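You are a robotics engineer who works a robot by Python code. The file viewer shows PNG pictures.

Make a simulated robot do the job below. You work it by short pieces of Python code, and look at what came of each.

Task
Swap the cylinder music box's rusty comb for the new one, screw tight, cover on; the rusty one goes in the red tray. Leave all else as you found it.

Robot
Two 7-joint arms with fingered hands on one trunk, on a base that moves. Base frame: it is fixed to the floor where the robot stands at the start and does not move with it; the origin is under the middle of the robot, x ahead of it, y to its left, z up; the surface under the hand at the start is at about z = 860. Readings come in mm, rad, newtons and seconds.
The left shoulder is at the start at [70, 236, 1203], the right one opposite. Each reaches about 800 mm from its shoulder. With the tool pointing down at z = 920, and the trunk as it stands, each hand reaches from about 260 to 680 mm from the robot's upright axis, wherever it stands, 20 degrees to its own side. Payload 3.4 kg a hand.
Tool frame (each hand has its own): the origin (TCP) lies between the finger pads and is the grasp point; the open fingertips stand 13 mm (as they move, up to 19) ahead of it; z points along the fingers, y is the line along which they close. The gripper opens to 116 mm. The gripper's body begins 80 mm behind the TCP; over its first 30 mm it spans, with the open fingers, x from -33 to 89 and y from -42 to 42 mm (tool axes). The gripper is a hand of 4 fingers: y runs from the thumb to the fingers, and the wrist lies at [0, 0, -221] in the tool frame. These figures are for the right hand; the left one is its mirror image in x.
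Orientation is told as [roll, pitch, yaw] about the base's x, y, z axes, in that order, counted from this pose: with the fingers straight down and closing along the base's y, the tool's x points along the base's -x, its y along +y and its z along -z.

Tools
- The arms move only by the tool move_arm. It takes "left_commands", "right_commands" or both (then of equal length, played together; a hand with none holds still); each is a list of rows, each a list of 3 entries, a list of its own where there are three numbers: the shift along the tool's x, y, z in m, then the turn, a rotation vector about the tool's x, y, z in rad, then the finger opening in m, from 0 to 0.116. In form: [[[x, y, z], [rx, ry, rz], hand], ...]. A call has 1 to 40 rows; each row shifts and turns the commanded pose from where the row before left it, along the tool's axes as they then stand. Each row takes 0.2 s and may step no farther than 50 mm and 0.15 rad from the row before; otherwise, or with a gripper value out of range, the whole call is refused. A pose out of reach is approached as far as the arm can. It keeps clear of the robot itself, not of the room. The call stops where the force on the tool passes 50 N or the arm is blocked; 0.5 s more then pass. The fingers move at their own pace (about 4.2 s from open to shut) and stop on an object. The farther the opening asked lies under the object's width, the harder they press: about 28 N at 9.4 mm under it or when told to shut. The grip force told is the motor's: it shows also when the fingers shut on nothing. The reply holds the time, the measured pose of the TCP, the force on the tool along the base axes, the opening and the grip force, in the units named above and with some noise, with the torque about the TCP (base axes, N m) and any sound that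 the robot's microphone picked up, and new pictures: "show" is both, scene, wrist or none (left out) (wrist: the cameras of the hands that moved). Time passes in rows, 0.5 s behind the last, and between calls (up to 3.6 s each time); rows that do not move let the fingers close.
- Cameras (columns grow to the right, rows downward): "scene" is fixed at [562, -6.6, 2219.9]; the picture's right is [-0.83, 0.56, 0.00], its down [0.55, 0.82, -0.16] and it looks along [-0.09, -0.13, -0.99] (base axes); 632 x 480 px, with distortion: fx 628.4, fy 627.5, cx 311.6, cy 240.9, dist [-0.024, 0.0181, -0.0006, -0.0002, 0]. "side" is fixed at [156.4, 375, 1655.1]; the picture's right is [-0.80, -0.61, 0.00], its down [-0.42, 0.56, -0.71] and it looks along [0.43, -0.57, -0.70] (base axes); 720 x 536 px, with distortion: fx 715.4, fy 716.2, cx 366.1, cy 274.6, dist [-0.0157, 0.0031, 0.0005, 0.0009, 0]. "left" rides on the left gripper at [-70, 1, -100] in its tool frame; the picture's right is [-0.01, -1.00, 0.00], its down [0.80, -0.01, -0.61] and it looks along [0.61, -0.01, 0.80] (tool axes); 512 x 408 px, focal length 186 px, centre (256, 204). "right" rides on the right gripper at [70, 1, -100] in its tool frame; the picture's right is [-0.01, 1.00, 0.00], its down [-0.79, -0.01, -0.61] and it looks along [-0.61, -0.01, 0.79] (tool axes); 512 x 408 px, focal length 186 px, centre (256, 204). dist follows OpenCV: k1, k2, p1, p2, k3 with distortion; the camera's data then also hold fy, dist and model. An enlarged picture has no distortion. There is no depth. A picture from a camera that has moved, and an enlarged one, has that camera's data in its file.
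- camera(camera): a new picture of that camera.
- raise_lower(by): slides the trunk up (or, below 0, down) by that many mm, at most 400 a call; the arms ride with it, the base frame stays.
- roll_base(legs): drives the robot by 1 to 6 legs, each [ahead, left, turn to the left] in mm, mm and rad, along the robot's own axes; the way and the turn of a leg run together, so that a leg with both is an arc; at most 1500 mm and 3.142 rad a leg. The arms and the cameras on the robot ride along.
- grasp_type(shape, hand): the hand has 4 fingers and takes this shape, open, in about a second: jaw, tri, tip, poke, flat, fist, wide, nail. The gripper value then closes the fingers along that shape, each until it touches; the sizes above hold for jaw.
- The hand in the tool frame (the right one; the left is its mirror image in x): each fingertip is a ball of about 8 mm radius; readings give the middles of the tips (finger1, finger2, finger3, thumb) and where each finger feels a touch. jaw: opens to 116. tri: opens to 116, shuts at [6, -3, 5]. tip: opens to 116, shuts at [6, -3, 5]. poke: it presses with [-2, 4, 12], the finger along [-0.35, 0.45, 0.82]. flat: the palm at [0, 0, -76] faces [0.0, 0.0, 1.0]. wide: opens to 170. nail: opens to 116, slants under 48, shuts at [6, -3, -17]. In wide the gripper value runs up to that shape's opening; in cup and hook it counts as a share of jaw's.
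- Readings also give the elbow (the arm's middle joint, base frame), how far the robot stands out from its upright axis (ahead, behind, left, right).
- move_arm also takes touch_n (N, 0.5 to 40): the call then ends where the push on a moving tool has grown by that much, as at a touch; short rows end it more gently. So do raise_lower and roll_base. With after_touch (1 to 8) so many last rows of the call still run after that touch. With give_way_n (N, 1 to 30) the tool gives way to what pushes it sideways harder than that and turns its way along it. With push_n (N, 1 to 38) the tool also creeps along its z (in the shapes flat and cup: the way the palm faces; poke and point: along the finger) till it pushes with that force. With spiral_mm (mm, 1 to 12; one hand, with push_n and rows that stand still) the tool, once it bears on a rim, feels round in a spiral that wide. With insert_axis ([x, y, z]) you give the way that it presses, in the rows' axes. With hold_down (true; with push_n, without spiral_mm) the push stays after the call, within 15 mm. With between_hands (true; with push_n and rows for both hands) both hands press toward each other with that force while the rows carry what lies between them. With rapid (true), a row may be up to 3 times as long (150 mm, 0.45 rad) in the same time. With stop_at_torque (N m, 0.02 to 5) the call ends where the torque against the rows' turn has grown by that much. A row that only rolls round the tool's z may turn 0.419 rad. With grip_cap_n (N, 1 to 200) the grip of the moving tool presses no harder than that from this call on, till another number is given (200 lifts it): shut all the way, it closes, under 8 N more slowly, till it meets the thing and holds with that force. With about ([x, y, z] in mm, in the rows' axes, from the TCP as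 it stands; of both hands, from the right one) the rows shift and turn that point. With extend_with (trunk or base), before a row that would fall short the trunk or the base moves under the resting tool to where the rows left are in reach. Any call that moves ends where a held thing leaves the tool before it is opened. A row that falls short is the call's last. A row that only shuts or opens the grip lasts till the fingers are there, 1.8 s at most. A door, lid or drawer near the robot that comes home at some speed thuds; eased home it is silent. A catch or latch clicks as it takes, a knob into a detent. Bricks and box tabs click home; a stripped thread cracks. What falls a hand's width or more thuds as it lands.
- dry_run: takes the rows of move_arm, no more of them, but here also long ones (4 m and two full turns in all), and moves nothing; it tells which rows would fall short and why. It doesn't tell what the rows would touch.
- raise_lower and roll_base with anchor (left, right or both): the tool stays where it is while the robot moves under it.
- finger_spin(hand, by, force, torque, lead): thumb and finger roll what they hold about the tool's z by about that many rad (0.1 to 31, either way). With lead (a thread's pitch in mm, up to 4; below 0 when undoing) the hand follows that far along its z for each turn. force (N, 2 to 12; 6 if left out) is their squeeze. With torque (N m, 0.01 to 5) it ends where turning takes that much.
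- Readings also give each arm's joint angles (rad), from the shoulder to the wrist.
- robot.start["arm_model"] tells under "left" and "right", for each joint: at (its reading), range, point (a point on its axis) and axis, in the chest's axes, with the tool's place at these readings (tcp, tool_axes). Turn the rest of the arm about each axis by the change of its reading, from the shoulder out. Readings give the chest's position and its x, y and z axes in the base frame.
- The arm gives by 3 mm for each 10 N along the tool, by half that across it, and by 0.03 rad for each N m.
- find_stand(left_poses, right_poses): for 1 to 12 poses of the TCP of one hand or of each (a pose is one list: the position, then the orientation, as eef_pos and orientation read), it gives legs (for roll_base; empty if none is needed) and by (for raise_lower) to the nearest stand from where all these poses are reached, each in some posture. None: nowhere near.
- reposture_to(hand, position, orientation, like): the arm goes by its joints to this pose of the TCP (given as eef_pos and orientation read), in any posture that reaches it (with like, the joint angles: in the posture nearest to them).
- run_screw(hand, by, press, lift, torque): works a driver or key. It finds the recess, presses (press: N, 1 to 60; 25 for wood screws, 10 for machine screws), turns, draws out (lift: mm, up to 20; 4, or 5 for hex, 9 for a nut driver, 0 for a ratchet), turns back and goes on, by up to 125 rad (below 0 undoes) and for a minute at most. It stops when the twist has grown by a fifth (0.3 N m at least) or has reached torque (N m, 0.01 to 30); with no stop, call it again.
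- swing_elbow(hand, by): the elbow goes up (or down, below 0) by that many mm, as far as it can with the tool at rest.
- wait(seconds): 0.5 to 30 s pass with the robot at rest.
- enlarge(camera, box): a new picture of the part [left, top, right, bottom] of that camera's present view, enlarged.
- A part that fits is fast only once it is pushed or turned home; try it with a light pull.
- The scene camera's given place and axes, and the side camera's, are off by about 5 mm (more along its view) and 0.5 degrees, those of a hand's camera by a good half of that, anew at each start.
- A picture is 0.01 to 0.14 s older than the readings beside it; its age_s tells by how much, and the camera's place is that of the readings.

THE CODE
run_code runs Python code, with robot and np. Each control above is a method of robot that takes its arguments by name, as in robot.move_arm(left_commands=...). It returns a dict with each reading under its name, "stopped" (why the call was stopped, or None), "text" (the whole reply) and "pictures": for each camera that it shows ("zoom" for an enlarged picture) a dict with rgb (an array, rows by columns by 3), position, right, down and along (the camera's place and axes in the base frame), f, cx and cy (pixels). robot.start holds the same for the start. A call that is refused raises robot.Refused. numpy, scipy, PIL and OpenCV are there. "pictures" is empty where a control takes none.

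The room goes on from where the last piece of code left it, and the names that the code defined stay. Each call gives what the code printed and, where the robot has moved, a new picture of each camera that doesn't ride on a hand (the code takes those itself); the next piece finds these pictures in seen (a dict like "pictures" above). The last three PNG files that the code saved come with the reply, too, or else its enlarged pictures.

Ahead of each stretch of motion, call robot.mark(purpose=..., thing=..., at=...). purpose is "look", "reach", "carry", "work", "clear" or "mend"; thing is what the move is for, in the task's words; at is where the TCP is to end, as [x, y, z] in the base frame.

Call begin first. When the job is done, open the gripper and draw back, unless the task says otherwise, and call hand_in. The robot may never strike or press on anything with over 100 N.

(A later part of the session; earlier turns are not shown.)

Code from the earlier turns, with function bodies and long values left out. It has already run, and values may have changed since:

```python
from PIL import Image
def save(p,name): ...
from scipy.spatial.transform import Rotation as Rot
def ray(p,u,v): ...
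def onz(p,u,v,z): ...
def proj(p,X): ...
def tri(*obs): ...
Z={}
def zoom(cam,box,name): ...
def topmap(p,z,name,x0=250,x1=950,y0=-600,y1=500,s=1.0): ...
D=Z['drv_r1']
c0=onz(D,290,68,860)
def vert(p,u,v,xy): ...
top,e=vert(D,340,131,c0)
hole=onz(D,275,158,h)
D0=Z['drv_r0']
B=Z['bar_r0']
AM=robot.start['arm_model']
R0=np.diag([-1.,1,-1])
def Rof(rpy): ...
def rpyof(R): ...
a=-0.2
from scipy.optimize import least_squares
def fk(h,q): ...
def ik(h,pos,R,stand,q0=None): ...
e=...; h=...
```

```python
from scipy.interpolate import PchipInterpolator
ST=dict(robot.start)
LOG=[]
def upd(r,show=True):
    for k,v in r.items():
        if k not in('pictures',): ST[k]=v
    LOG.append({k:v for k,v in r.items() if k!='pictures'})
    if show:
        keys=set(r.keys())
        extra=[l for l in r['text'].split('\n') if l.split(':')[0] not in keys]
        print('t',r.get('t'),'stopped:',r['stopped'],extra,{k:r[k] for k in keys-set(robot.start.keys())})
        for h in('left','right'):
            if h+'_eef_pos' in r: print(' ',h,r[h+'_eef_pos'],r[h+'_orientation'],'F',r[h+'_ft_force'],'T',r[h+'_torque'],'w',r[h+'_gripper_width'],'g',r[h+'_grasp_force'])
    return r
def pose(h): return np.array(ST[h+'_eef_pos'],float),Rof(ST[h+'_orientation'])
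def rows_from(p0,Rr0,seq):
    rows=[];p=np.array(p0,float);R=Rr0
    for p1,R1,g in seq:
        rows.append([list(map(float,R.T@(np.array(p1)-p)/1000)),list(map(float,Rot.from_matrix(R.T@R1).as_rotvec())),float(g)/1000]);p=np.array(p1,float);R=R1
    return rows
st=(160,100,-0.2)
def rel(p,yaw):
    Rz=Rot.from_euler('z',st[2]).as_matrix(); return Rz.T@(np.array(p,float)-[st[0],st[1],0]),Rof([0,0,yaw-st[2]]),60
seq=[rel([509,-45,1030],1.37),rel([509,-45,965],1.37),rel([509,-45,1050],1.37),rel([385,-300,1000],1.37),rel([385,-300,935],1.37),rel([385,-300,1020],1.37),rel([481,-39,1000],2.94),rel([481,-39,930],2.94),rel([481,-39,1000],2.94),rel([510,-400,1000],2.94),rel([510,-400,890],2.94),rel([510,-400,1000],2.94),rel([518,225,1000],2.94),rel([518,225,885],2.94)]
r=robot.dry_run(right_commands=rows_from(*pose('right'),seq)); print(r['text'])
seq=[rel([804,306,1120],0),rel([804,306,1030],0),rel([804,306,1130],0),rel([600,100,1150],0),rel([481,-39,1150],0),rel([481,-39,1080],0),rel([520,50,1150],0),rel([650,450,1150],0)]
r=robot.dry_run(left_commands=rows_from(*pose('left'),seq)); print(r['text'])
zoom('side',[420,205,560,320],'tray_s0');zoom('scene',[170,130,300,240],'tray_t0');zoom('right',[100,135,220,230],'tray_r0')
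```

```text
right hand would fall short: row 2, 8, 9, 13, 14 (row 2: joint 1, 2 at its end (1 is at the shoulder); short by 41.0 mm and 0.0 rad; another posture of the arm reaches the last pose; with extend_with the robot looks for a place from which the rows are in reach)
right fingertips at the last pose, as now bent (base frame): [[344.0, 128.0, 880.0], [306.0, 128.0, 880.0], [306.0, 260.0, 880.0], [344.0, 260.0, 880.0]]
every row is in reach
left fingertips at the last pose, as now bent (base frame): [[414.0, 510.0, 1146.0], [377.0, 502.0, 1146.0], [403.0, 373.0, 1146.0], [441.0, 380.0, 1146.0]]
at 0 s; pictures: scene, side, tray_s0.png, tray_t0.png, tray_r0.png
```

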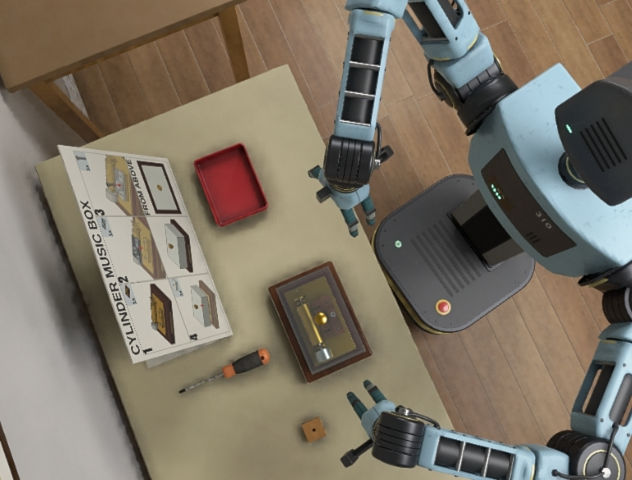

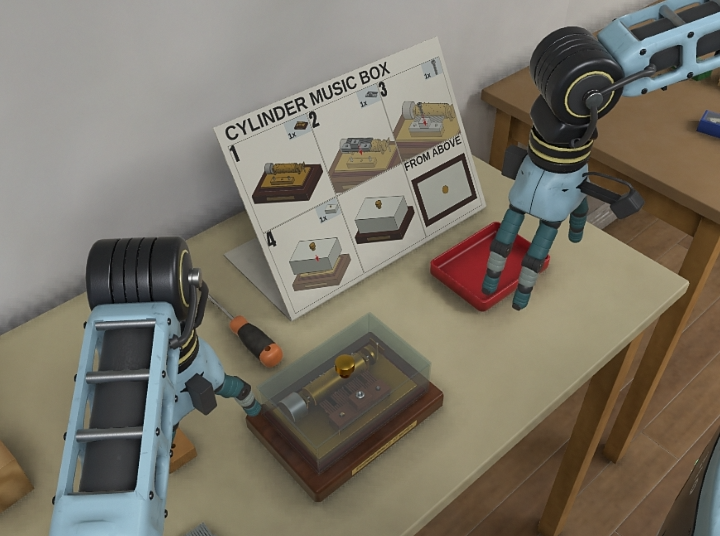

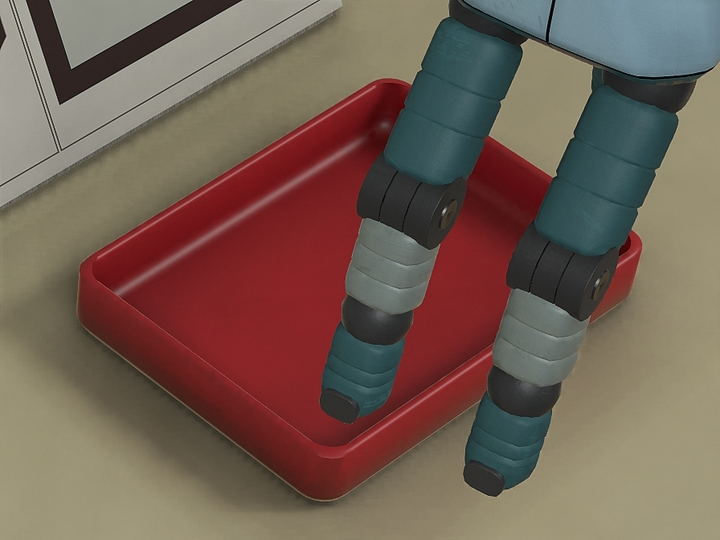

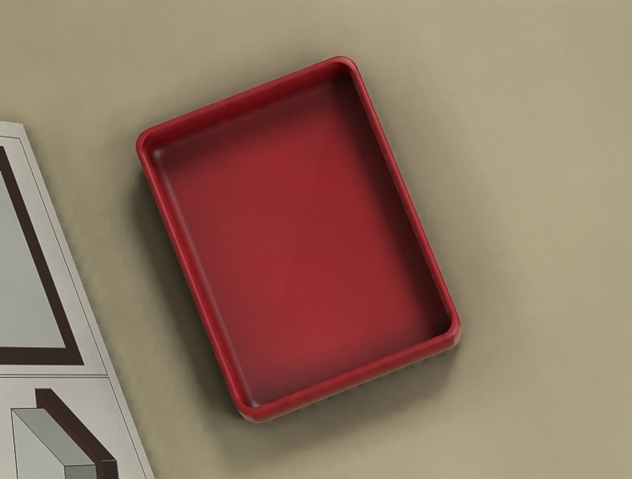

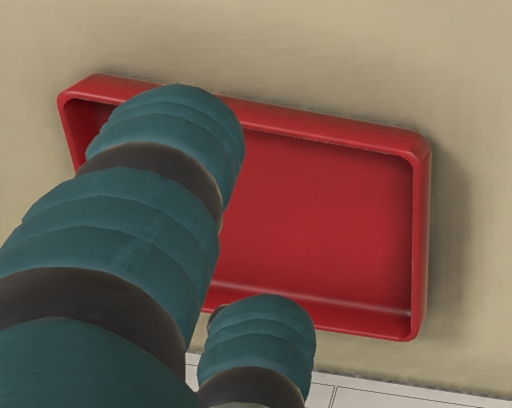

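```python
# keep some more views from this stand for calibration
zoom('left',[300,40,420,136],'boxc_l0');zoom('left',[260,0,330,56],'blk_l0');zoom('right',[260,135,350,240],'boxc_r0');zoom('right',[215,225,330,310],'card_r0')
robot.mark(purpose="reach",thing="music box cover",at=[473,-168,1117])
r=upd(robot.roll_base(legs=[[149,115.5,-0.2]])); print(r['text'])
def cam(c,name):
    p=robot.camera(camera=c)['pictures'][c]; Z[name]=p
    Image.fromarray(p['rgb']).resize((p['rgb'].shape[1]*2,p['rgb'].shape[0]*2),Image.LANCZOS).save(name+'.png'); return p
cam('left','L1');cam('right','R1')
print(Z['L1']['position'],Z['R1']['position'])
```

```text
t 2.0 stopped: None [] {}
  left [708.5, 167.3, 1049.1] [0.0, 0.005, -0.192] F [-0.3, -0.2, -0.9] T [0.01, 0.02, -0.02] w 115.7 g 0.0
  right [474.1, -164.1, 1116.0] [-0.001, 0.003, -0.194] F [0.3, -0.2, 0.4] T [-0.01, 0.0, 0.0] w 115.9 g 0.0
t: 2.0
left_eef_pos: [708.5, 167.3, 1049.1]
left_orientation: [0.0, 0.005, -0.192]
left_ft_force: [-0.3, -0.2, -0.9]
left_torque: [0.01, 0.02, -0.02]
left_gripper_width: 115.7
left_grasp_force: 0.0
left_shape: jaw
left_fingertips: [[-18.9, 66.0, 4.6], [18.9, 65.3, 5.2], [18.7, -65.4, 4.9], [-18.6, -66.1, 4.6]]
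left_joint angles: [1.583, 0.639, -1.37, 1.491, -1.578, 1.778, -0.717]
left_elbow: [531.8, 406.8, 1213.2]
right_eef_pos: [474.1, -164.1, 1116.0]
right_orientation: [-0.001, 0.003, -0.194]
right_ft_force: [0.3, -0.2, 0.4]
right_torque: [-0.01, 0.0, 0.0]
right_gripper_width: 115.9
right_grasp_force: 0.0
right_shape: jaw
right_fingertips: [[19.2, 66.2, 4.4], [-19.4, 66.1, 4.7], [-18.9, -66.2, 4.8], [19.5, -65.0, 5.1]]
right_joint angles: [-0.209, 2.442, 0.545, 2.175, -0.745, 1.262, 2.382]
right_elbow: [219.8, -318.7, 1412.6]
trunk travel left (down, up): [-709.0, 231.0]
robot x, y, heading: [160.3, 97.9, -0.195]
stands out: [623.0, 263.0, 448.0, 474.0]
chest position: [162.8, 99.4, 1203.1]
chest axes: [[0.9813, -0.1923, -0.004], [0.1923, 0.9813, -0.0005], [0.004, -0.0002, 1.0]]
[ 778.3  154.7 1149.6] [ 404.8 -152.1 1216.7]
at 2 s; pictures: scene, side, card_r0.png, L1.png, R1.png
```

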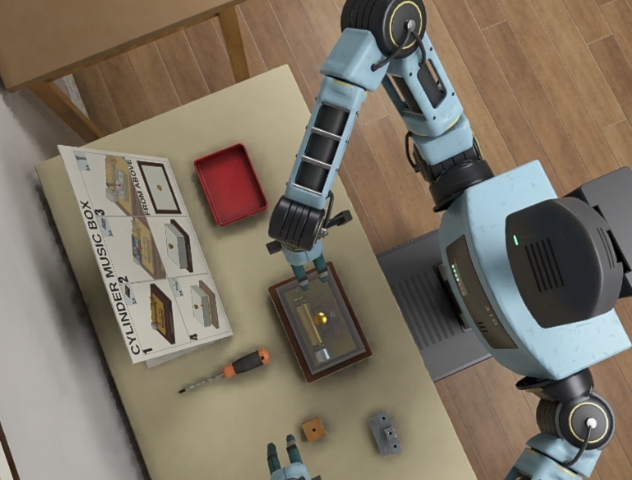

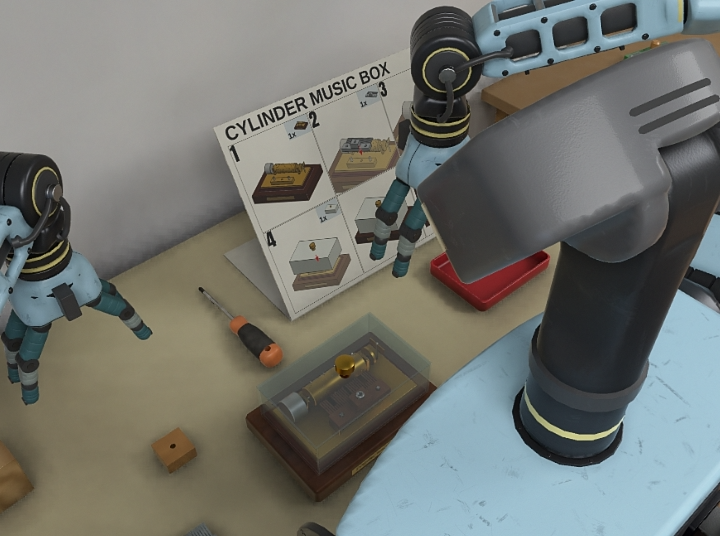

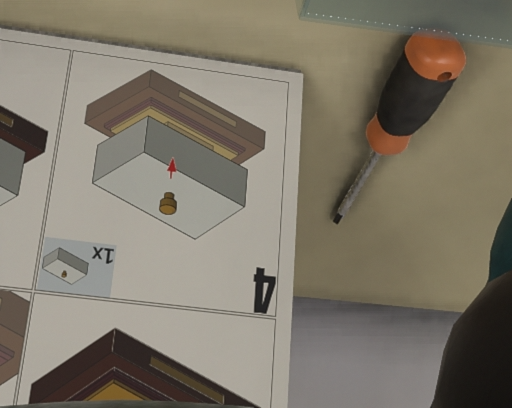

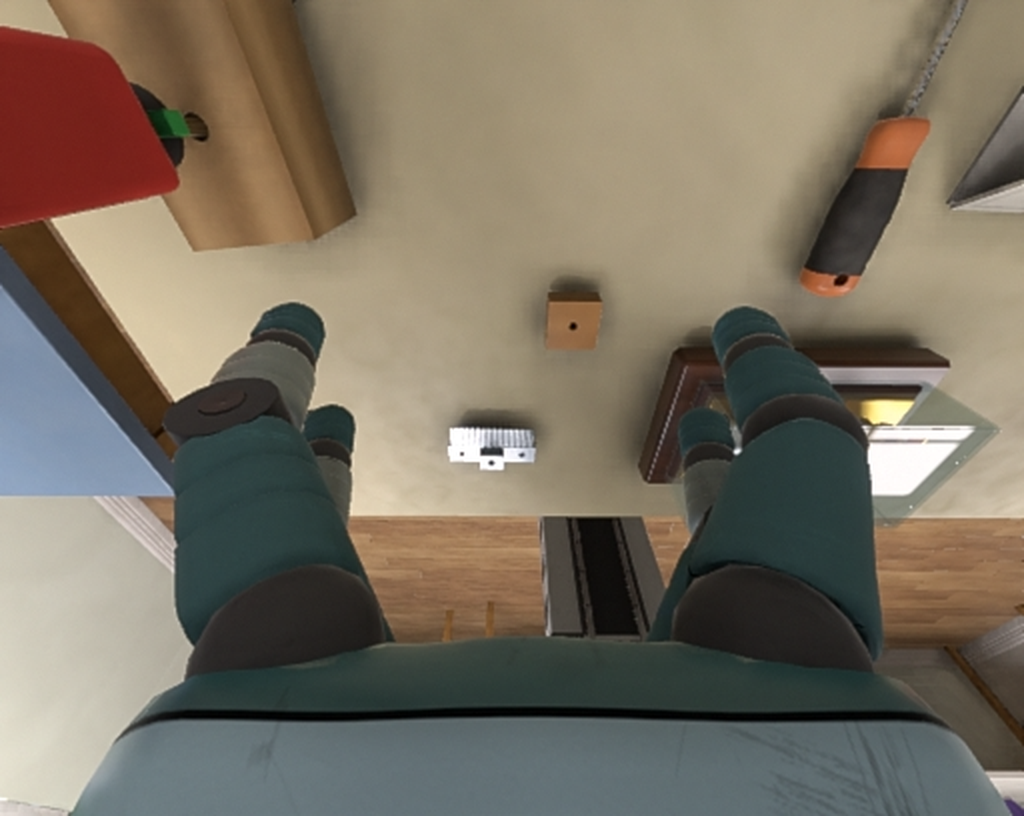

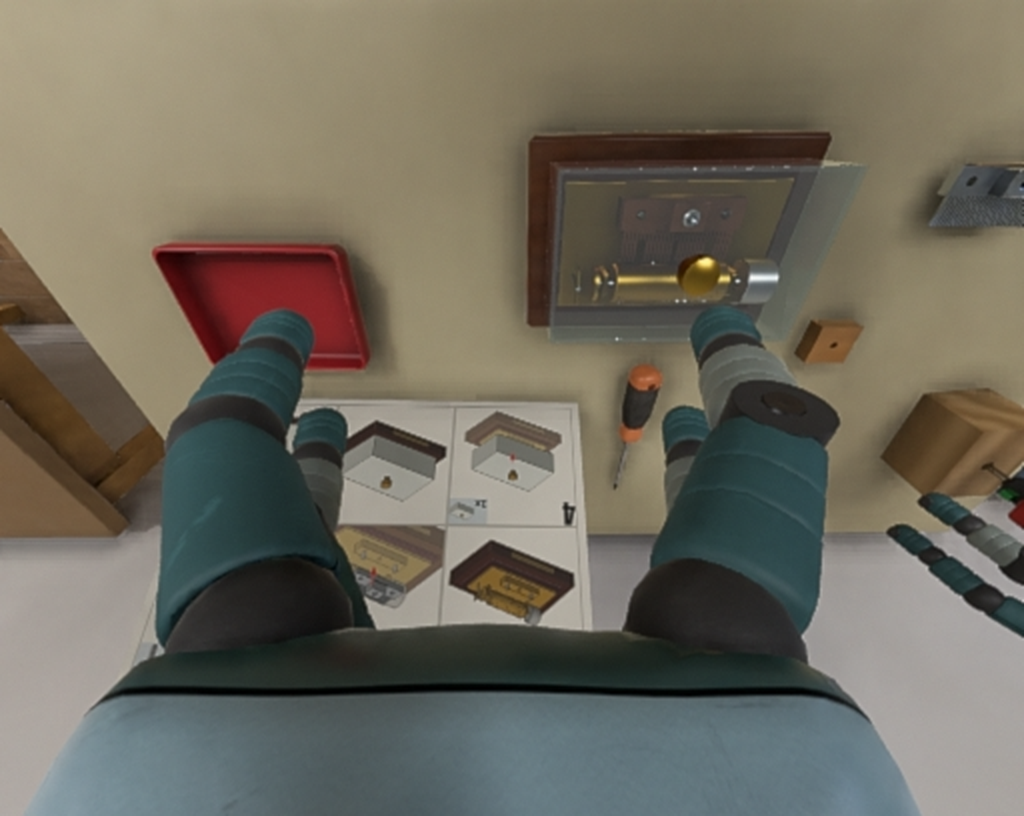

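```python
zoom('right',[300,85,385,153],'box_r1');zoom('right',[432,60,512,124],'comb_r1');zoom('right',[392,155,512,255],'blk_r1')
```

```text
at 2 s; pictures: box_r1.png, comb_r1.png, blk_r1.png
```

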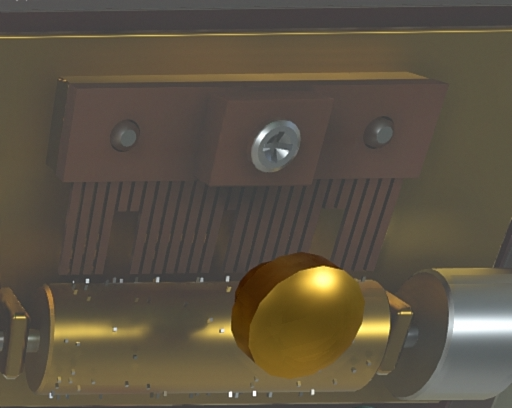

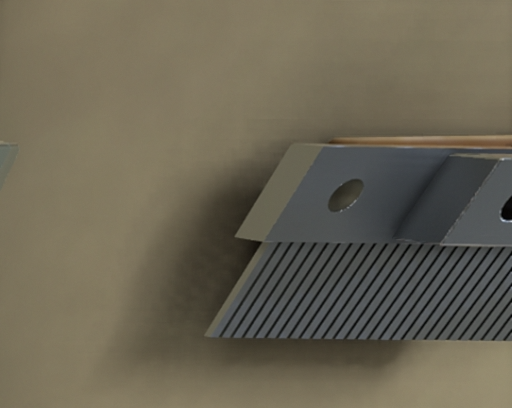

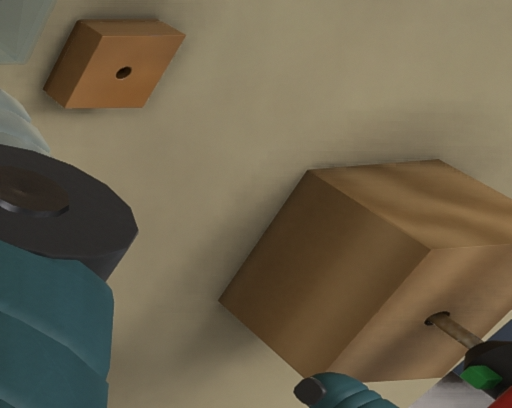

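```python
zoom('left',[40,10,190,130],'stand_l1');zoom('left',[215,195,280,247],'comb_l1');zoom('left',[255,135,320,187],'blk_l1')
```

```text
at 2 s; pictures: stand_l1.png, comb_l1.png, blk_l1.png
```

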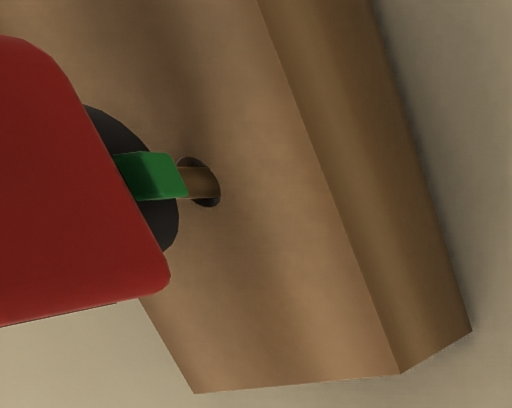

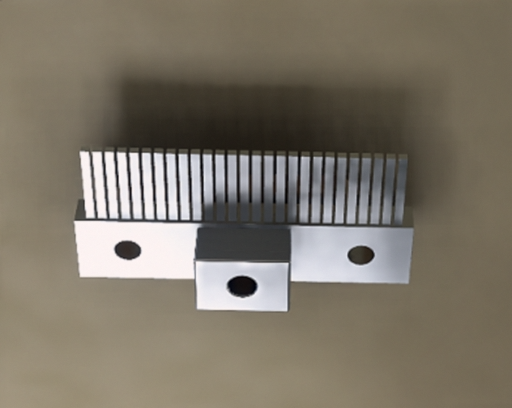

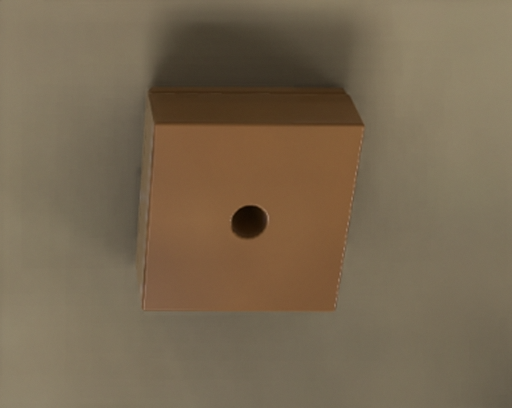

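```python
zoom('scene',[296,390,406,473],'comb_t1');zoom('side',[120,410,240,500],'blk_s1');zoom('left',[55,35,120,87],'bar_l1')
```

```text
at 2 s; pictures: comb_t1.png, blk_s1.png, bar_l1.png
```

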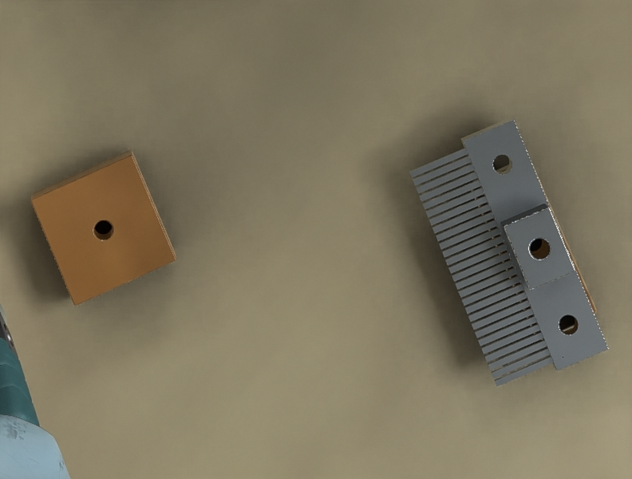

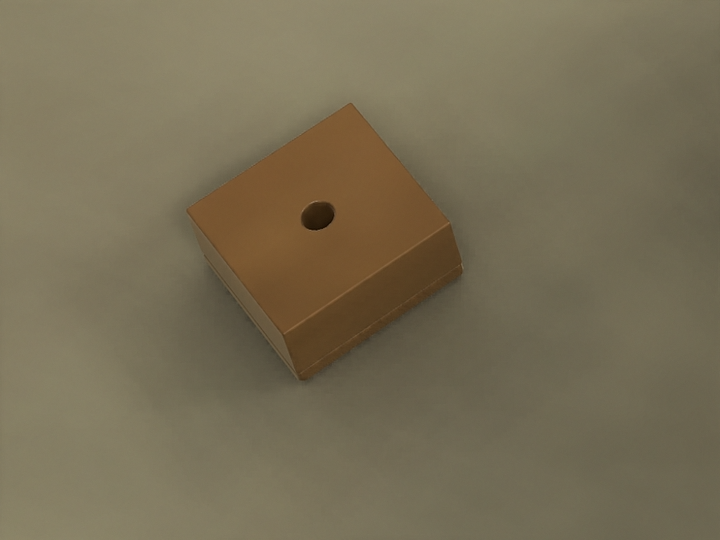

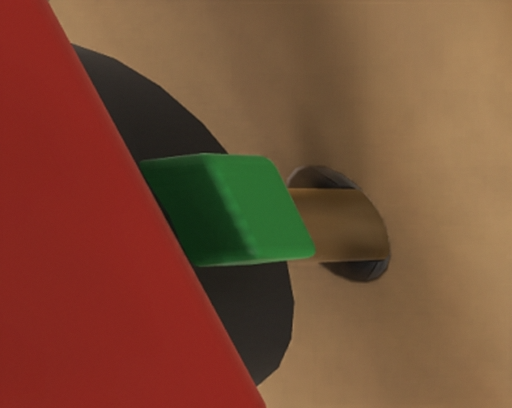

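```python
OBS={}
def add(pic,**kw):
    for k,uv in kw.items(): OBS[(pic,k)]=uv
add('box_s0',screw=(360,323),pinR=(468,283),pinL=(250,441),fly=(462,18),knob=(268,133),brNR=(701,271),ocNR=(543,287),ocFL=(171,455))
add('box_t0',screw=(387,235),pinR=(350,156),pinL=(421,318),fly=(173,98),knob=(314,263),brNR=(335,5),brNL=(527,439),ocNR=(360,113),ocFL=(409,365),ocNL=(461,343))
add('box_l0',screw=(183,232),pinR=(245,229),pinL=(53,188),knob=(406,198))
add('box_r0',screw=(323,205),pinR=(216,164),fly=(44,287),brNR=(73,85),ocNR=(188,126))
add('box_r1',screw=(277,147),pinR=(128,137),pinL=(385,134),knob=(307,322),ocNR=(71,84),ocNL=(446,83),ocFL=(419,177))
add('comb_l0',nC=(243,264),nR=(358,276),nL=(139,226),nNR=(398,321),nNL=(90,253),nTR=(417,161),nTL=(104,84))
add('comb_r0',nC=(327,221),nR=(206,181),nNL=(441,196),nNR=(195,146),nTL=(313,299))
add('comb_r1',nR=(346,195),nNR=(323,147))
add('comb_l1',nC=(242,286),nR=(361,255),nL=(127.5,250),nNR=(409,283),nNL=(80,277),nTR=(407,159),nTL=(80,151))
add('comb_t1',nC=(539,248),nR=(502,164),nL=(568.5,324.5),nNR=(515,121),nNL=(609,349),blk=(103.5,230),bNR=(133,155),bNL=(176,260),bFL=(75,304),bFR=(31,199))
add('blk_s1',blk=(318,215),bNR=(450,222),bNL=(285,335),bFL=(187,211),bFR=(351,102))
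add('blk_l1',blk=(250,221.5),bNR=(335,310),bNL=(144,311),bFL=(155,124),bFR=(364,125))
add('blk_r1',blk=(124,72.5),bNR=(101,35),bNL=(186,34),bFL=(144,107),bFR=(65,108),sH=(437.5,318),sNRt=(431,249),sNRb=(308,170),sNLb=(439,159))
add('stand_l1',sH=(198,182),sNRt=(400,374),sNRb=(472,330),sNLt=(194,393))
add('bar_l1',sH=(339,224))
add('stand_r0',sH=(258,299),sNRt=(261,225),sNRb=(145,82),sNLb=(291,90))
add('stand_s0',sNRt=(90,229),sNRb=(207,411))
def camof(n):
    c=n.split('_')[-1][0].lower(); return {'s':'side','t':'scene','l':'left','r':'right'}[c]
CAMS=['side','scene','left','right']
CAL={c:np.zeros(6) for c in CAMS}; STN={}; PT={}
def skey(n): return (camof(n),)+tuple(np.round(Z[n]['position'],1))
def corr(n,cal=None,stn=None):
    p=Z[n];c=camof(n); e=(CAL if cal is None else cal)[c]; s=(STN if stn is None else stn).get(skey(n),np.zeros(6))
    M=np.array([p['right'],p['down'],p['along']]).T
    pos=p['position']+M@e[:3]+s[:3]; M2=Rot.from_rotvec(s[3:]).as_matrix()@M@Rot.from_rotvec(e[3:]).as_matrix()
    q=dict(p); q.update(position=pos,right=M2[:,0],down=M2[:,1],along=M2[:,2]); return q
SAMEZ=[['pinR','pinL'],['brNR','brNL'],['ocNR','ocNL','ocFL'],['nR','nL','nNR','nNL'],['blk','bNR','bNL','bFL','bFR'],['sH','sNRt'],['sNRb','sNLb']]
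SAMEXY=[['sNRt','sNRb']]
def BA(verbose=True,sp=0.7,sr=0.0015):
    from collections import defaultdict
    cnt=defaultdict(set)
    for (n,k) in OBS: cnt[k].add(skey(n))
    names=[k for k in cnt if len(cnt[k])>1]
    obs=[(n,k,uv) for (n,k),uv in OBS.items() if k in names]
    pics=sorted({n for n,_,_ in obs}); sts=sorted({skey(n) for n in pics if camof(n) in('left','right')})
    X0=[tri(*[(corr(n),*uv) for n,kk,uv in obs if kk==k])[0] for k in names]
    x0=np.r_[np.concatenate([CAL[c] for c in CAMS]),np.concatenate([STN.get(s,np.zeros(6)) for s in sts]),np.concatenate(X0)]
    def un(x):
        cal={c:x[6*i:6*i+6] for i,c in enumerate(CAMS)}; stn={s:x[24+6*i:30+6*i] for i,s in enumerate(sts)}; o=24+6*len(sts)
        return cal,stn,{k:x[o+3*i:o+3*i+3] for i,k in enumerate(names)}
    def f(x):
        cal,stn,P=un(x); C={n:corr(n,cal,stn) for n in pics}
        r=[(proj(C[n],P[k])-uv)/1.3 for n,k,uv in obs]
        for c in CAMS: r.append(cal[c]/(np.array([5,5,8,.009,.009,.009]) if c in('side','scene') else np.array([2.5,2.5,3,.005,.005,.005])))
        for s in sts: r.append(stn[s]/np.array([sp]*3+[sr]*3))
        for g in SAMEZ:
            g=[k for k in g if k in P]
            if len(g)>1: z=np.array([P[k][2] for k in g]); r.append((z-z.mean())/0.2)
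        for g in SAMEXY:
            if all(k in P for k in g): r.append((P[g[0]]-P[g[1]])[:2]/0.3)
        return np.concatenate(r)
    s=least_squares(f,x0,x_scale='jac',loss='soft_l1',f_scale=2.0)
    cal,stn,P=un(s.x); CAL.update(cal);STN.update(stn);PT.update(P)
    sd=np.sqrt(np.diag(np.linalg.inv(s.jac.T@s.jac))); sc_,ss_,sP=un(sd)
    res=s.fun[:2*len(obs)].reshape(-1,2)*1.3
    print('rms px',np.sqrt((res**2).mean()).round(2),[(n,k,e.round(1)) for (n,k,_),e in zip(obs,res) if np.linalg.norm(e)>3])
    for c in CAMS: print(c,CAL[c][:3],CAL[c][3:]*1000,'+-',sc_[c][:3])
    if verbose:
        for s_ in sts: print(s_[0],np.array(s_[1:]),STN[s_][:3],STN[s_][3:]*1000)
    for k in (names if verbose is True else (verbose or [])):
        if k in P: print(k,P[k],sP[k])
BA()
```

```text
rms px 2.53 [('box_s0', 'brNR', array([-1.6, -3.2])), ('box_t0', 'brNR', array([7.5, 2.4])), ('box_r0', 'brNR', array([ -2.4, -31.6])), ('box_r1', 'ocNR', array([5.2, 3.2]))]
side [ 1.21 -0.89 -1.99] [ 4.26  0.11 -1.39] +- [3.24 3.35 3.59]
scene [-1.12 -4.15  3.93] [12.25  6.82  7.92] +- [4.11 4.54 4.7 ]
left [-0.17  1.28  4.02] [ 1.92 -0.53  2.07] +- [2.05 2.01 2.25]
right [2.24 1.94 0.14] [ 0.76 -2.99 -0.27] +- [1.83 2.09 2.04]
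left [ 596.1  172.  1151.7] [-0.21  0.22 -0.32] [ 0.05 -0.37 -0.31]
left [ 778.3  154.7 1149.6] [-0.02 -0.21  0.23] [-0.08  0.21  0.13]
right [ 287.5 -198.3 1217.2] [-0.21 -0.76  0.26] [-0.2   0.04  0.12]
right [ 404.8 -152.1 1216.7] [ 0.51  0.89 -0.17] [-0.01  0.03 -0.26]
screw [479.96 -40.16 939.49] [1.94 1.81 2.42]
pinR [474.03 -69.69 926.57] [1.95 1.81 2.46]
pinL [485.66 -10.73 926.7 ] [1.96 1.83 2.45]
fly [ 513.37 -119.94  936.97] [1.95 1.81 2.51]
knob [507.34 -45.35 975.83] [1.9  1.78 2.35]
brNR [ 445.23 -115.07  907.25] [2.05 1.88 2.73]
ocNR [461.96 -80.55 923.25] [1.96 1.83 2.47]
ocFL [497.85   0.1  923.4 ] [1.97 1.85 2.46]
ocNL [478.47   3.63 923.24] [1.98 1.88 2.47]
nC [518.15 223.66 891.56] [2.17 2.25 2.64]
nR [511.77 194.35 879.72] [2.14 2.19 2.65]
nL [524.57 252.81 879.71] [2.22 2.35 2.66]
nNR [499.44 183.83 879.75] [2.13 2.17 2.65]
nNL [517.51 267.53 879.7 ] [2.23 2.39 2.66]
nTR [540.82 177.92 878.57] [2.17 2.16 2.74]
nTL [557.69 255.88 878.03] [2.23 2.36 2.69]
blk [643.21 131.39 881.73] [2.14 2.08 2.62]
bNR [620.11 115.76 881.6 ] [2.11 2.05 2.61]
bNL [627.34 154.49 881.64] [2.14 2.12 2.62]
bFL [666.14 147.21 881.59] [2.17 2.12 2.62]
bFR [658.79 108.33 881.68] [2.14 2.05 2.62]
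sH [800.1  298.98 931.63] [2.52 2.59 2.65]
sNRt [744.88 269.63 931.61] [2.38 2.43 2.62]
sNRb [744.82 269.66 862.11] [2.41 2.45 2.82]
sNLb [751.09 337.97 862.11] [2.65 2.86 2.83]
at 2 s; pictures: none, as the robot has not moved
```

```python
del OBS[('box_r0','brNR')]; del OBS[('box_r1','ocNR')]
add('box_s1',cFR=(411,31),cNR=(568,160),cNL=(274,380),cFL=(119,218))
add('box_t1',cNR=(344,55),cNL=(471,344),cFL=(289,423),cFR=(165,130))
SAMEZ.append(['cFR','cNR','cNL','cFL'])
BA(['cFR','cNR','cNL','cFL','knob','screw','sH'])
S=corr('box_s0')
for n,uv in {'head L top':(209,135),'head L bot':(213,167),'head R top':(327,131),'head R bot':(326,168),'neck bot':(272,205)}.items():
    print(n,vert(S,*uv,PT['knob']))
st=(160,99,-0.194,0)
q0=np.array([1.9,0.9,-1.6,1.9,-1.2,1.3,0])
for n,pos in [('hover',[507,-45,1040]),('knob',[507,-45,972]),('park',[385,-300,930]),('comb',[480,-40,935]),('tray',[510,-400,890]),('new',[518,224,888])]:
    q,e,mg=ik('right',pos,Rof([0,0,2.947]),st,q0); print(n,q,round(e,1),round(mg,2),fk('right',q)[2][3])
T=corr('tray_t0')
for uv in [(350,54),(135,138),(243,417),(461,330)]: print(onz(T,*uv,886))
```

```text
rms px 0.58 []
side [ 1.09 -1.48 -2.1 ] [ 3.4   0.57 -1.  ] +- [3.06 3.24 3.51]
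scene [-0.07 -1.77  1.82] [14.43  5.6   6.83] +- [4.06 4.12 4.6 ]
left [0.07 0.9  4.17] [ 0.91 -0.73  1.1 ] +- [2.02 1.98 2.25]
right [1.63 1.99 0.11] [ 0.98 -2.63 -0.43] +- [1.77 2.09 2.02]
left [ 596.1  172.  1151.7] [-0.3   0.17 -0.38] [ 0.07 -0.28 -0.35]
left [ 778.3  154.7 1149.6] [ 0.09 -0.19  0.27] [-0.04  0.21  0.23]
right [ 287.5 -198.3 1217.2] [-0.04 -0.52  0.03] [-0.23  0.03  0.34]
right [ 404.8 -152.1 1216.7] [0.28 0.61 0.05] [ 0.03  0.06 -0.45]
cFR [ 546.06 -148.14  951.4 ] [2.   1.91 2.51]
cNR [ 433.04 -125.7   951.42] [2.   1.88 2.51]
cNL [467.92  55.92 951.41] [2.   1.9  2.51]
cFL [582.32  33.23 951.46] [2.06 1.91 2.51]
knob [507.36 -45.72 975.19] [1.88 1.74 2.34]
screw [479.91 -40.46 938.95] [1.92 1.77 2.41]
sH [800.08 298.91 931.48] [2.49 2.56 2.62]
head L top (array([516.34, -37.86, 975.17]), np.float64(11.927084014224864))
head L bot (array([515.96, -38.21, 964.75]), np.float64(11.417290794543863))
head R top (array([498.02, -53.2 , 975.1 ]), np.float64(11.967168293296455))
head R bot (array([498.28, -53.  , 963.11]), np.float64(11.639822324222543))
neck bot (array([507.08, -45.96, 951.22]), np.float64(0.37141370343628854))
hover [ 1.96  0.61 -1.76  2.07 -1.27  1.45 -0.16] 0.0 0.44 [ 291.24 -369.38   86.84]
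knob [ 1.77  0.61 -1.79  2.09 -1.48  1.4  -0.11] 0.0 0.42 [ 303.84 -369.34   41.39]
park [ 0.31  1.92 -0.64  2.42 -1.57  1.12 -0.89] 0.0 0.09 [  64.65 -498.49   81.99]
comb [ 1.66  0.62 -1.81  2.18 -1.62  1.37 -0.01] 0.0 0.33 [ 305.28 -372.23   15.19]
tray [ 1.15  1.36 -1.37  1.7  -1.68  1.38 -1.22] 0.0 0.63 [ 147.61 -497.18  -28.85]
new [ 1.37 -0.37 -1.7   1.21 -1.73  1.45  0.03] 0.0 0.03 [ 306.   -110.48  -51.98]
[ 425.57 -466.11  886.  ]
[ 539.96 -490.22  886.  ]
[ 573.   -338.31  886.  ]
[ 458.75 -314.2   886.  ]
at 2 s; pictures: none, as the robot has not moved
```

```python
YB=-0.194; YR=YB+np.pi
robot.mark(purpose="reach",thing="music box cover",at=[501,-47,973])
r=upd(robot.grasp_type(shape='tri',hand='right')); print(r['right_fingertips'])
r=upd(robot.reposture_to(hand='right',position=[501,-47.4,1045],orientation=[0,0,YR],like=[1.9,0.61,-1.7,2.07,-1.3,1.45,-0.16]))
print(r['right_joint angles'],r['right_fingertips'],r['chest position'])
cam('right','R2');zoom('right',[176,90,336,218],'box_r2')
```

```text
t 2.9 stopped: None [] {}
  left [707.7, 167.0, 1050.0] [0.0, 0.003, -0.196] F [-0.1, -0.4, 0.1] T [-0.02, -0.03, 0.0] w 115.7 g 0.0
  right [472.5, -165.2, 1118.0] [0.001, 0.001, -0.194] F [0.0, -0.1, 0.5] T [-0.02, -0.02, -0.01] w 115.9 g 0.1
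[[19.2, 66.2, 4.4], [-19.4, 66.1, 4.7], [-18.9, -66.2, 4.8], [19.5, -65.0, 5.1]]
t 7.0 stopped: None [] {}
  left [708.1, 167.3, 1049.8] [0.0, 0.003, -0.196] F [0.1, -0.2, 0.1] T [0.0, -0.02, 0.02] w 115.7 g 0.1
  right [500.4, -47.4, 1043.9] [-0.001, -0.001, 2.945] F [0.4, 0.3, -0.2] T [0.0, 0.03, -0.03] w 115.9 g 0.0
[1.89, 0.639, -1.669, 2.101, -1.304, 1.522, -0.126] [[19.2, 66.2, 4.4], [-19.4, 66.1, 4.7], [-18.9, -66.2, 4.8], [19.5, -65.0, 5.1]] [162.4, 99.1, 1202.3]
at 7 s; pictures: scene, side, R2.png, box_r2.png
```

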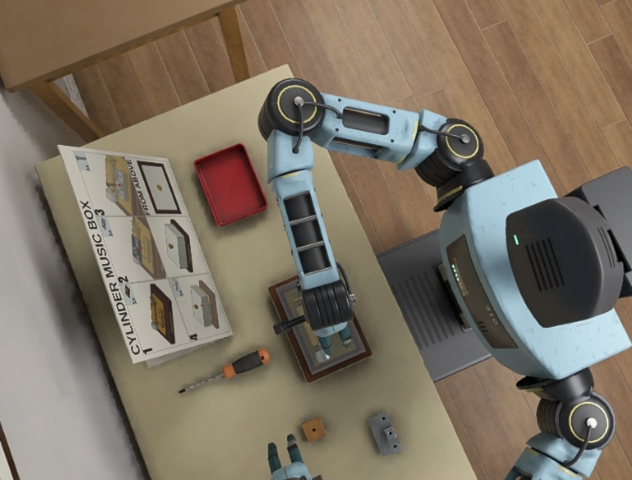

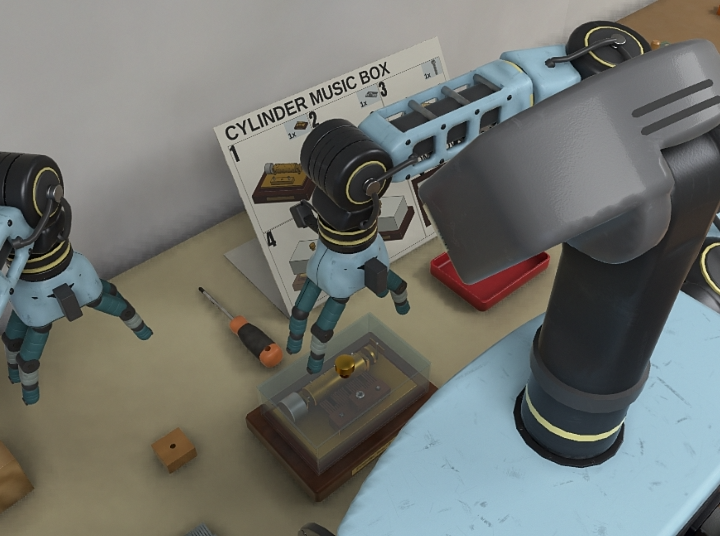

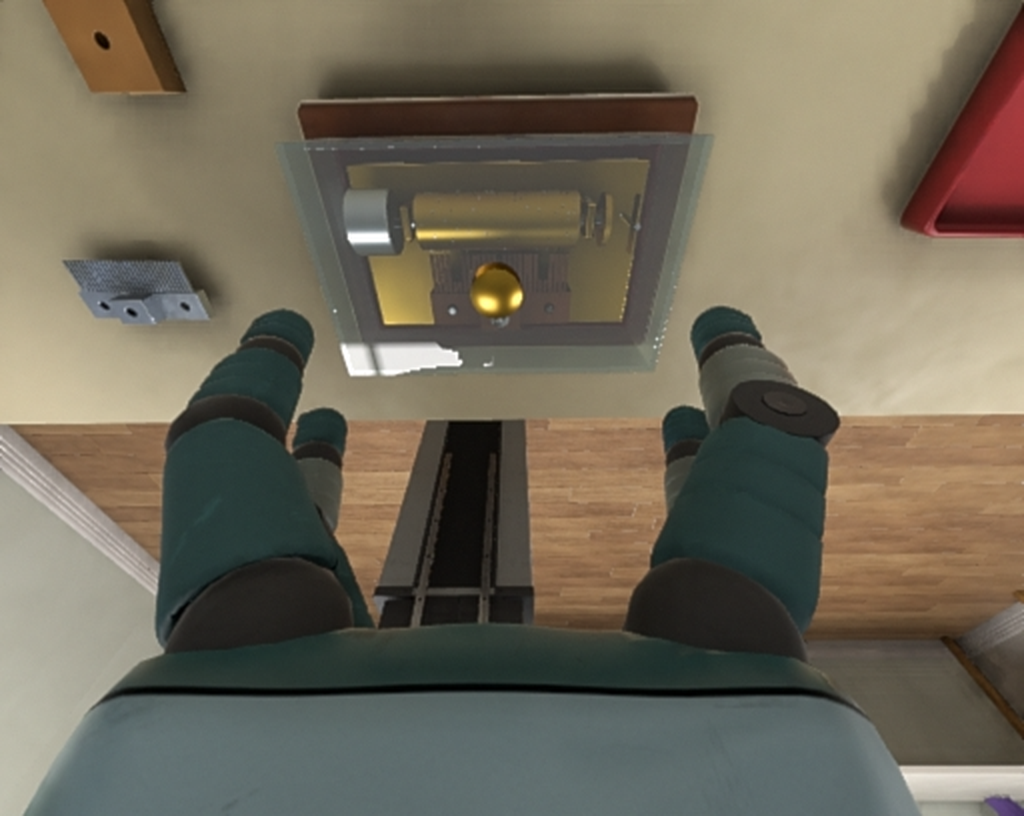

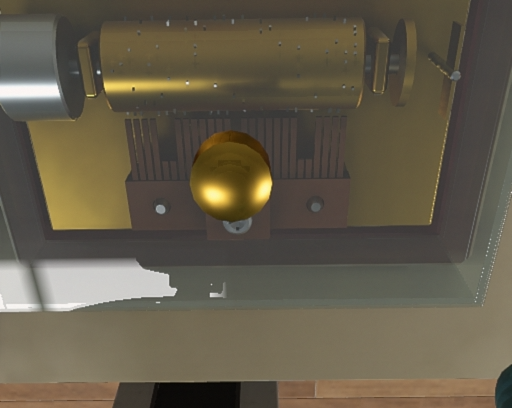

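```python
def W(p,yaw,g): return (np.array(p,float),Rof([0,0,yaw]),g)
seq=[W([501,-47,973],YR,40),W([501,-47,1050],YR,20),W([380,-290,1050],YR,20),W([380,-290,945],YR,20),W([380,-290,1000],YR,40),W([474,-40,1000],YR,40),W([474,-40,935],YR,40),W([474,-40,1000],YR,40),W([495,-400,1000],YR,40),W([495,-400,885],YR,40),W([495,-400,1000],YR,40),W([512,224,1000],YR,40),W([512,224,890],YR,40)]
print(robot.dry_run(right_commands=rows_from(*pose('right'),seq))['text'])
zoom('right',[210,115,290,179],'box_r2');zoom('right',[28,112,113,180],'comb_r2');zoom('right',[15,0,100,68],'blk_r2')
```

```text
every row is in reach
right fingertips at the last pose, as now bent (base frame): [[518.0, 155.0, 886.0], [481.0, 163.0, 886.0], [506.0, 292.0, 886.0], [543.0, 285.0, 886.0]]
at 7 s; pictures: scene, side, box_r2.png, comb_r2.png, blk_r2.png
```

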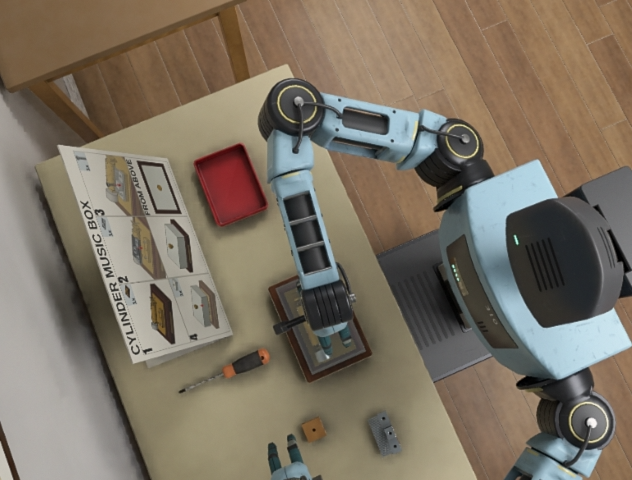

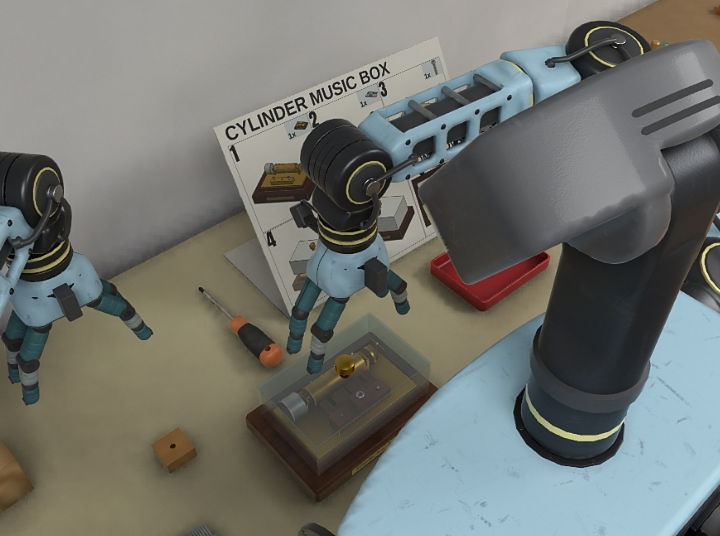

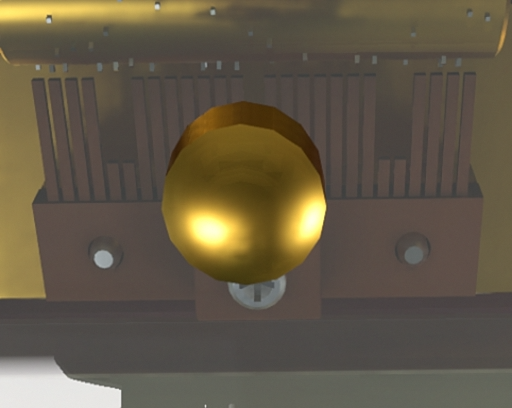

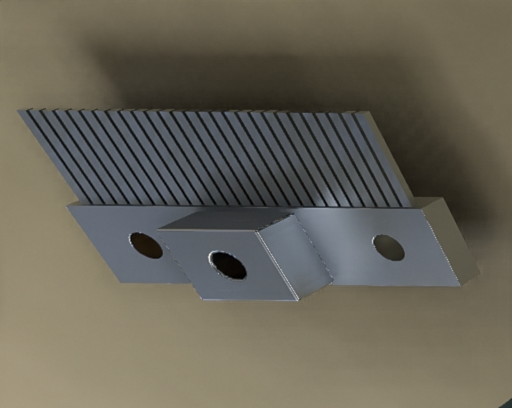

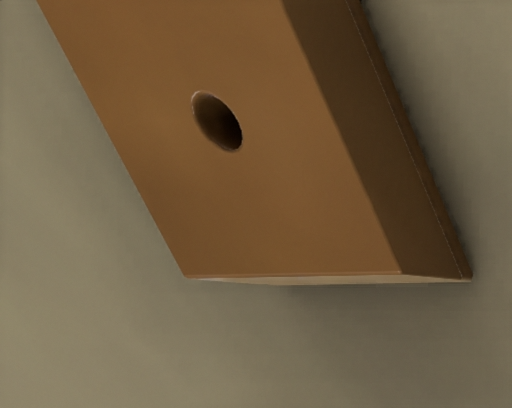

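```python
add('box_r2',pinL=(103.5,259),pinR=(413.5,255),knob=(244,204),ocFL=(34,204),ocNL=(47,299),ocNR=(475,294))
add('comb_r2',nC=(227.5,265),nL=(146,245.5),nR=(389,247.5),nNR=(461,286),nNL=(121,282),nTL=(18,110),nTR=(356,112))
add('blk_r2',blk=(217,121),bNR=(401,272),bNL=(184,275))
BA(['knob','screw','pinL','pinR','nC','nL','nR','sH','sNRb','cFR','cNL'])
zoom('right',[130,40,370,200],'cov_r2');zoom('right',[290,55,365,115],'covR_r2');zoom('right',[130,55,205,115],'covL_r2')
R2=corr('R2')
def uv_(P): return np.array([np.cos(YB)*P[0]+np.sin(YB)*P[1],-np.sin(YB)*P[0]+np.cos(YB)*P[1],P[2]])
def xy_(u,v,z): return np.array([np.cos(YB)*u-np.sin(YB)*v,np.sin(YB)*u+np.cos(YB)*v,z])
for p in [(300,209),(440,207.5),(500,207)]: print('edge',uv_(onz(R2,*p,860)))
print('tray',uv_(onz(R2,465,118,885)),uv_(onz(R2,510,118,885)), 'box',uv_(onz(R2,349,49,886)))
```

```text
rms px 0.62 []
side [ 1.05 -1.09 -3.46] [ 2.77  0.24 -0.18] +- [2.78 3.11 3.27]
scene [-0.19 -2.09  1.5 ] [13.5   6.81  7.31] +- [3.93 3.97 4.58]
left [-1.26  1.58  4.2 ] [ 1.01 -1.41  1.21] +- [1.47 1.65 1.82]
right [2.84 1.17 0.13] [ 1.07 -1.26  0.72] +- [0.63 1.37 1.68]
left [ 596.1  172.  1151.7] [-0.14  0.27 -0.41] [ 0.31 -0.29 -0.35]
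left [ 778.3  154.7 1149.6] [-0.1  -0.15  0.33] [-0.23  0.25  0.18]
right [ 287.5 -198.3 1217.2] [ 0.11 -0.44  0.12] [-0.41 -0.21  0.17]
right [ 404.8 -152.1 1216.7] [0.12 0.51 0.14] [ 0.13  0.21 -0.73]
right [ 568.2  -62.2 1143.9] [ 0.04 -0.13 -0.21] [-0.28 -0.03  0.43]
knob [506.9  -44.32 975.13] [0.55 0.57 2.25]
screw [479.34 -38.93 939.09] [0.56 0.59 2.32]
pinL [484.96  -9.46 926.32] [0.59 0.65 2.34]
pinR [473.38 -68.39 926.16] [0.54 0.54 2.35]
nC [517.64 225.13 891.8 ] [1.06 1.42 2.44]
nL [523.92 254.36 879.88] [1.14 1.54 2.47]
nR [511.15 195.82 879.87] [0.99 1.31 2.46]
sH [799.68 300.41 931.98] [1.78 1.94 2.4 ]
sNRb [744.4  271.16 862.44] [1.58 1.74 2.54]
cFR [ 545.4  -146.63  951.58] [0.85 0.89 2.42]
cNL [467.39  57.45 951.59] [0.84 0.96 2.42]
edge [338.42 -37.22 860.  ]
edge [ 339.78 -308.81  860.  ]
edge [ 340.  -423.9  860. ]
tray [ 508.12 -223.12  885.  ] [ 507.49 -281.05  885.  ] box [578.66 -52.94 886.  ]
at 7 s; pictures: cov_r2.png, covR_r2.png, covL_r2.png
```

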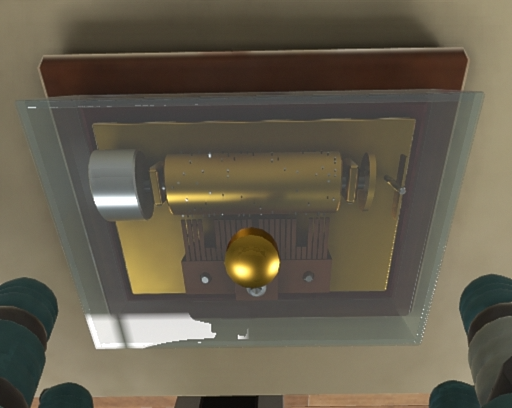

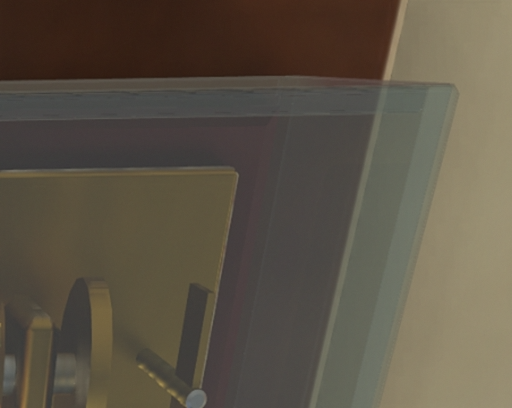

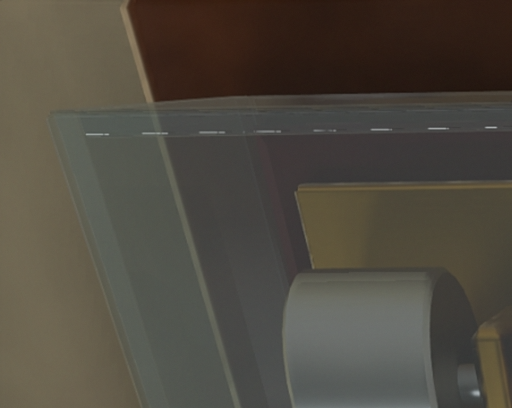

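```python
def blend(P,rad):
    P=[np.array(p,float) for p in P]; out=[P[0]]
    for i in range(1,len(P)-1):
        a,b,c=P[i-1],P[i],P[i+1]; la,lc=np.linalg.norm(a-b),np.linalg.norm(c-b)
        rr=rad[i-1] if hasattr(rad,'__len__') else rad
        ra=min(rr,la*(0.95 if i==1 else 0.5)); rc=min(rr*1.5,lc*(0.95 if i==len(P)-2 else 0.5))
        if i==len(P)-2 and abs((c-b)[2])>0.9*lc: rc=min(rr,rc); ra=min(rr*1.5,la*(0.95 if i==1 else 0.5))
        s,e=b+(a-b)/la*ra,b+(c-b)/lc*rc
        for t in np.linspace(0,1,15): out.append((1-t)**2*s+2*t*(1-t)*b+t*t*e)
    out.append(P[-1]); return np.array(out)
def path(h,wps,R1=None,g=None,v=30,rad=30,n=None,turn=(0,1),g_at=None,start=None):
    p0,Ra=pose(h) if start is None else start
    R1=Ra if R1 is None else R1
    C=blend([p0]+list(wps),rad); s=np.r_[0,np.cumsum(np.linalg.norm(np.diff(C,axis=0),axis=1))]; Ltot=max(s[-1],1e-6)
    rv=Rot.from_matrix(Ra.T@R1).as_rotvec()
    if n is None: n=int(max(np.ceil(Ltot/v)+3,np.ceil(np.linalg.norm(rv)/(turn[1]-turn[0])/0.085)+3))
    k=np.arange(n)+0.5; w=np.minimum(1,np.minimum(k,n-k)/3.0); fr=np.cumsum(w)/w.sum()
    seq=[]
    for f_ in fr:
        p=np.array([np.interp(f_*Ltot,s,C[:,i]) for i in range(3)]); t=np.clip((f_-turn[0])/(turn[1]-turn[0]),0,1); t=t*t*(3-2*t)
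        seq.append((p,Ra@Rot.from_rotvec(rv*t).as_matrix(),g if g_at is None else g_at(f_*Ltot)))
    return rows_from(p0,Ra,seq)
def go(h,rows,**kw):
    return upd(robot.move_arm(**{h+'_commands':rows},**kw))
def still(g,n=1): return [[[0,0,0],[0,0,0],g/1000]]*n
RR=Rof([0,0,YR])
tgt=np.array([PT['knob'][0],PT['knob'][1],968])-RR@np.array([6,-3,5]); print(tgt)
robot.mark(purpose="reach",thing="music box cover",at=list(map(float,tgt)))
r=go('right',path('right',[tgt],RR,g=46,n=11)); print(r['right_fingertips'])
cam('right','R3');zoom('side',[290,310,410,400],'knob_s3')
```

```text
[500.43 -46.11 973.  ]
t 9.6 stopped: None [] {"right joints allow a turn about the tool's z of": [3.142, -2.793]}
  left [708.0, 167.3, 1049.8] [0.0, 0.003, -0.196] F [-0.1, 0.1, -0.2] T [0.0, 0.0, 0.01] w 115.7 g 0.1
  right [500.9, -44.4, 973.1] [-0.001, -0.001, 2.945] F [-0.1, 0.6, 0.2] T [0.02, 0.02, 0.01] w 45.3 g 0.1
[[19.1, 31.4, 4.8], [-18.2, 31.2, 4.6], [-19.8, -31.3, 4.9], [18.8, -31.3, 4.6]]
at 10 s; pictures: scene, side, R3.png, knob_s3.png
```

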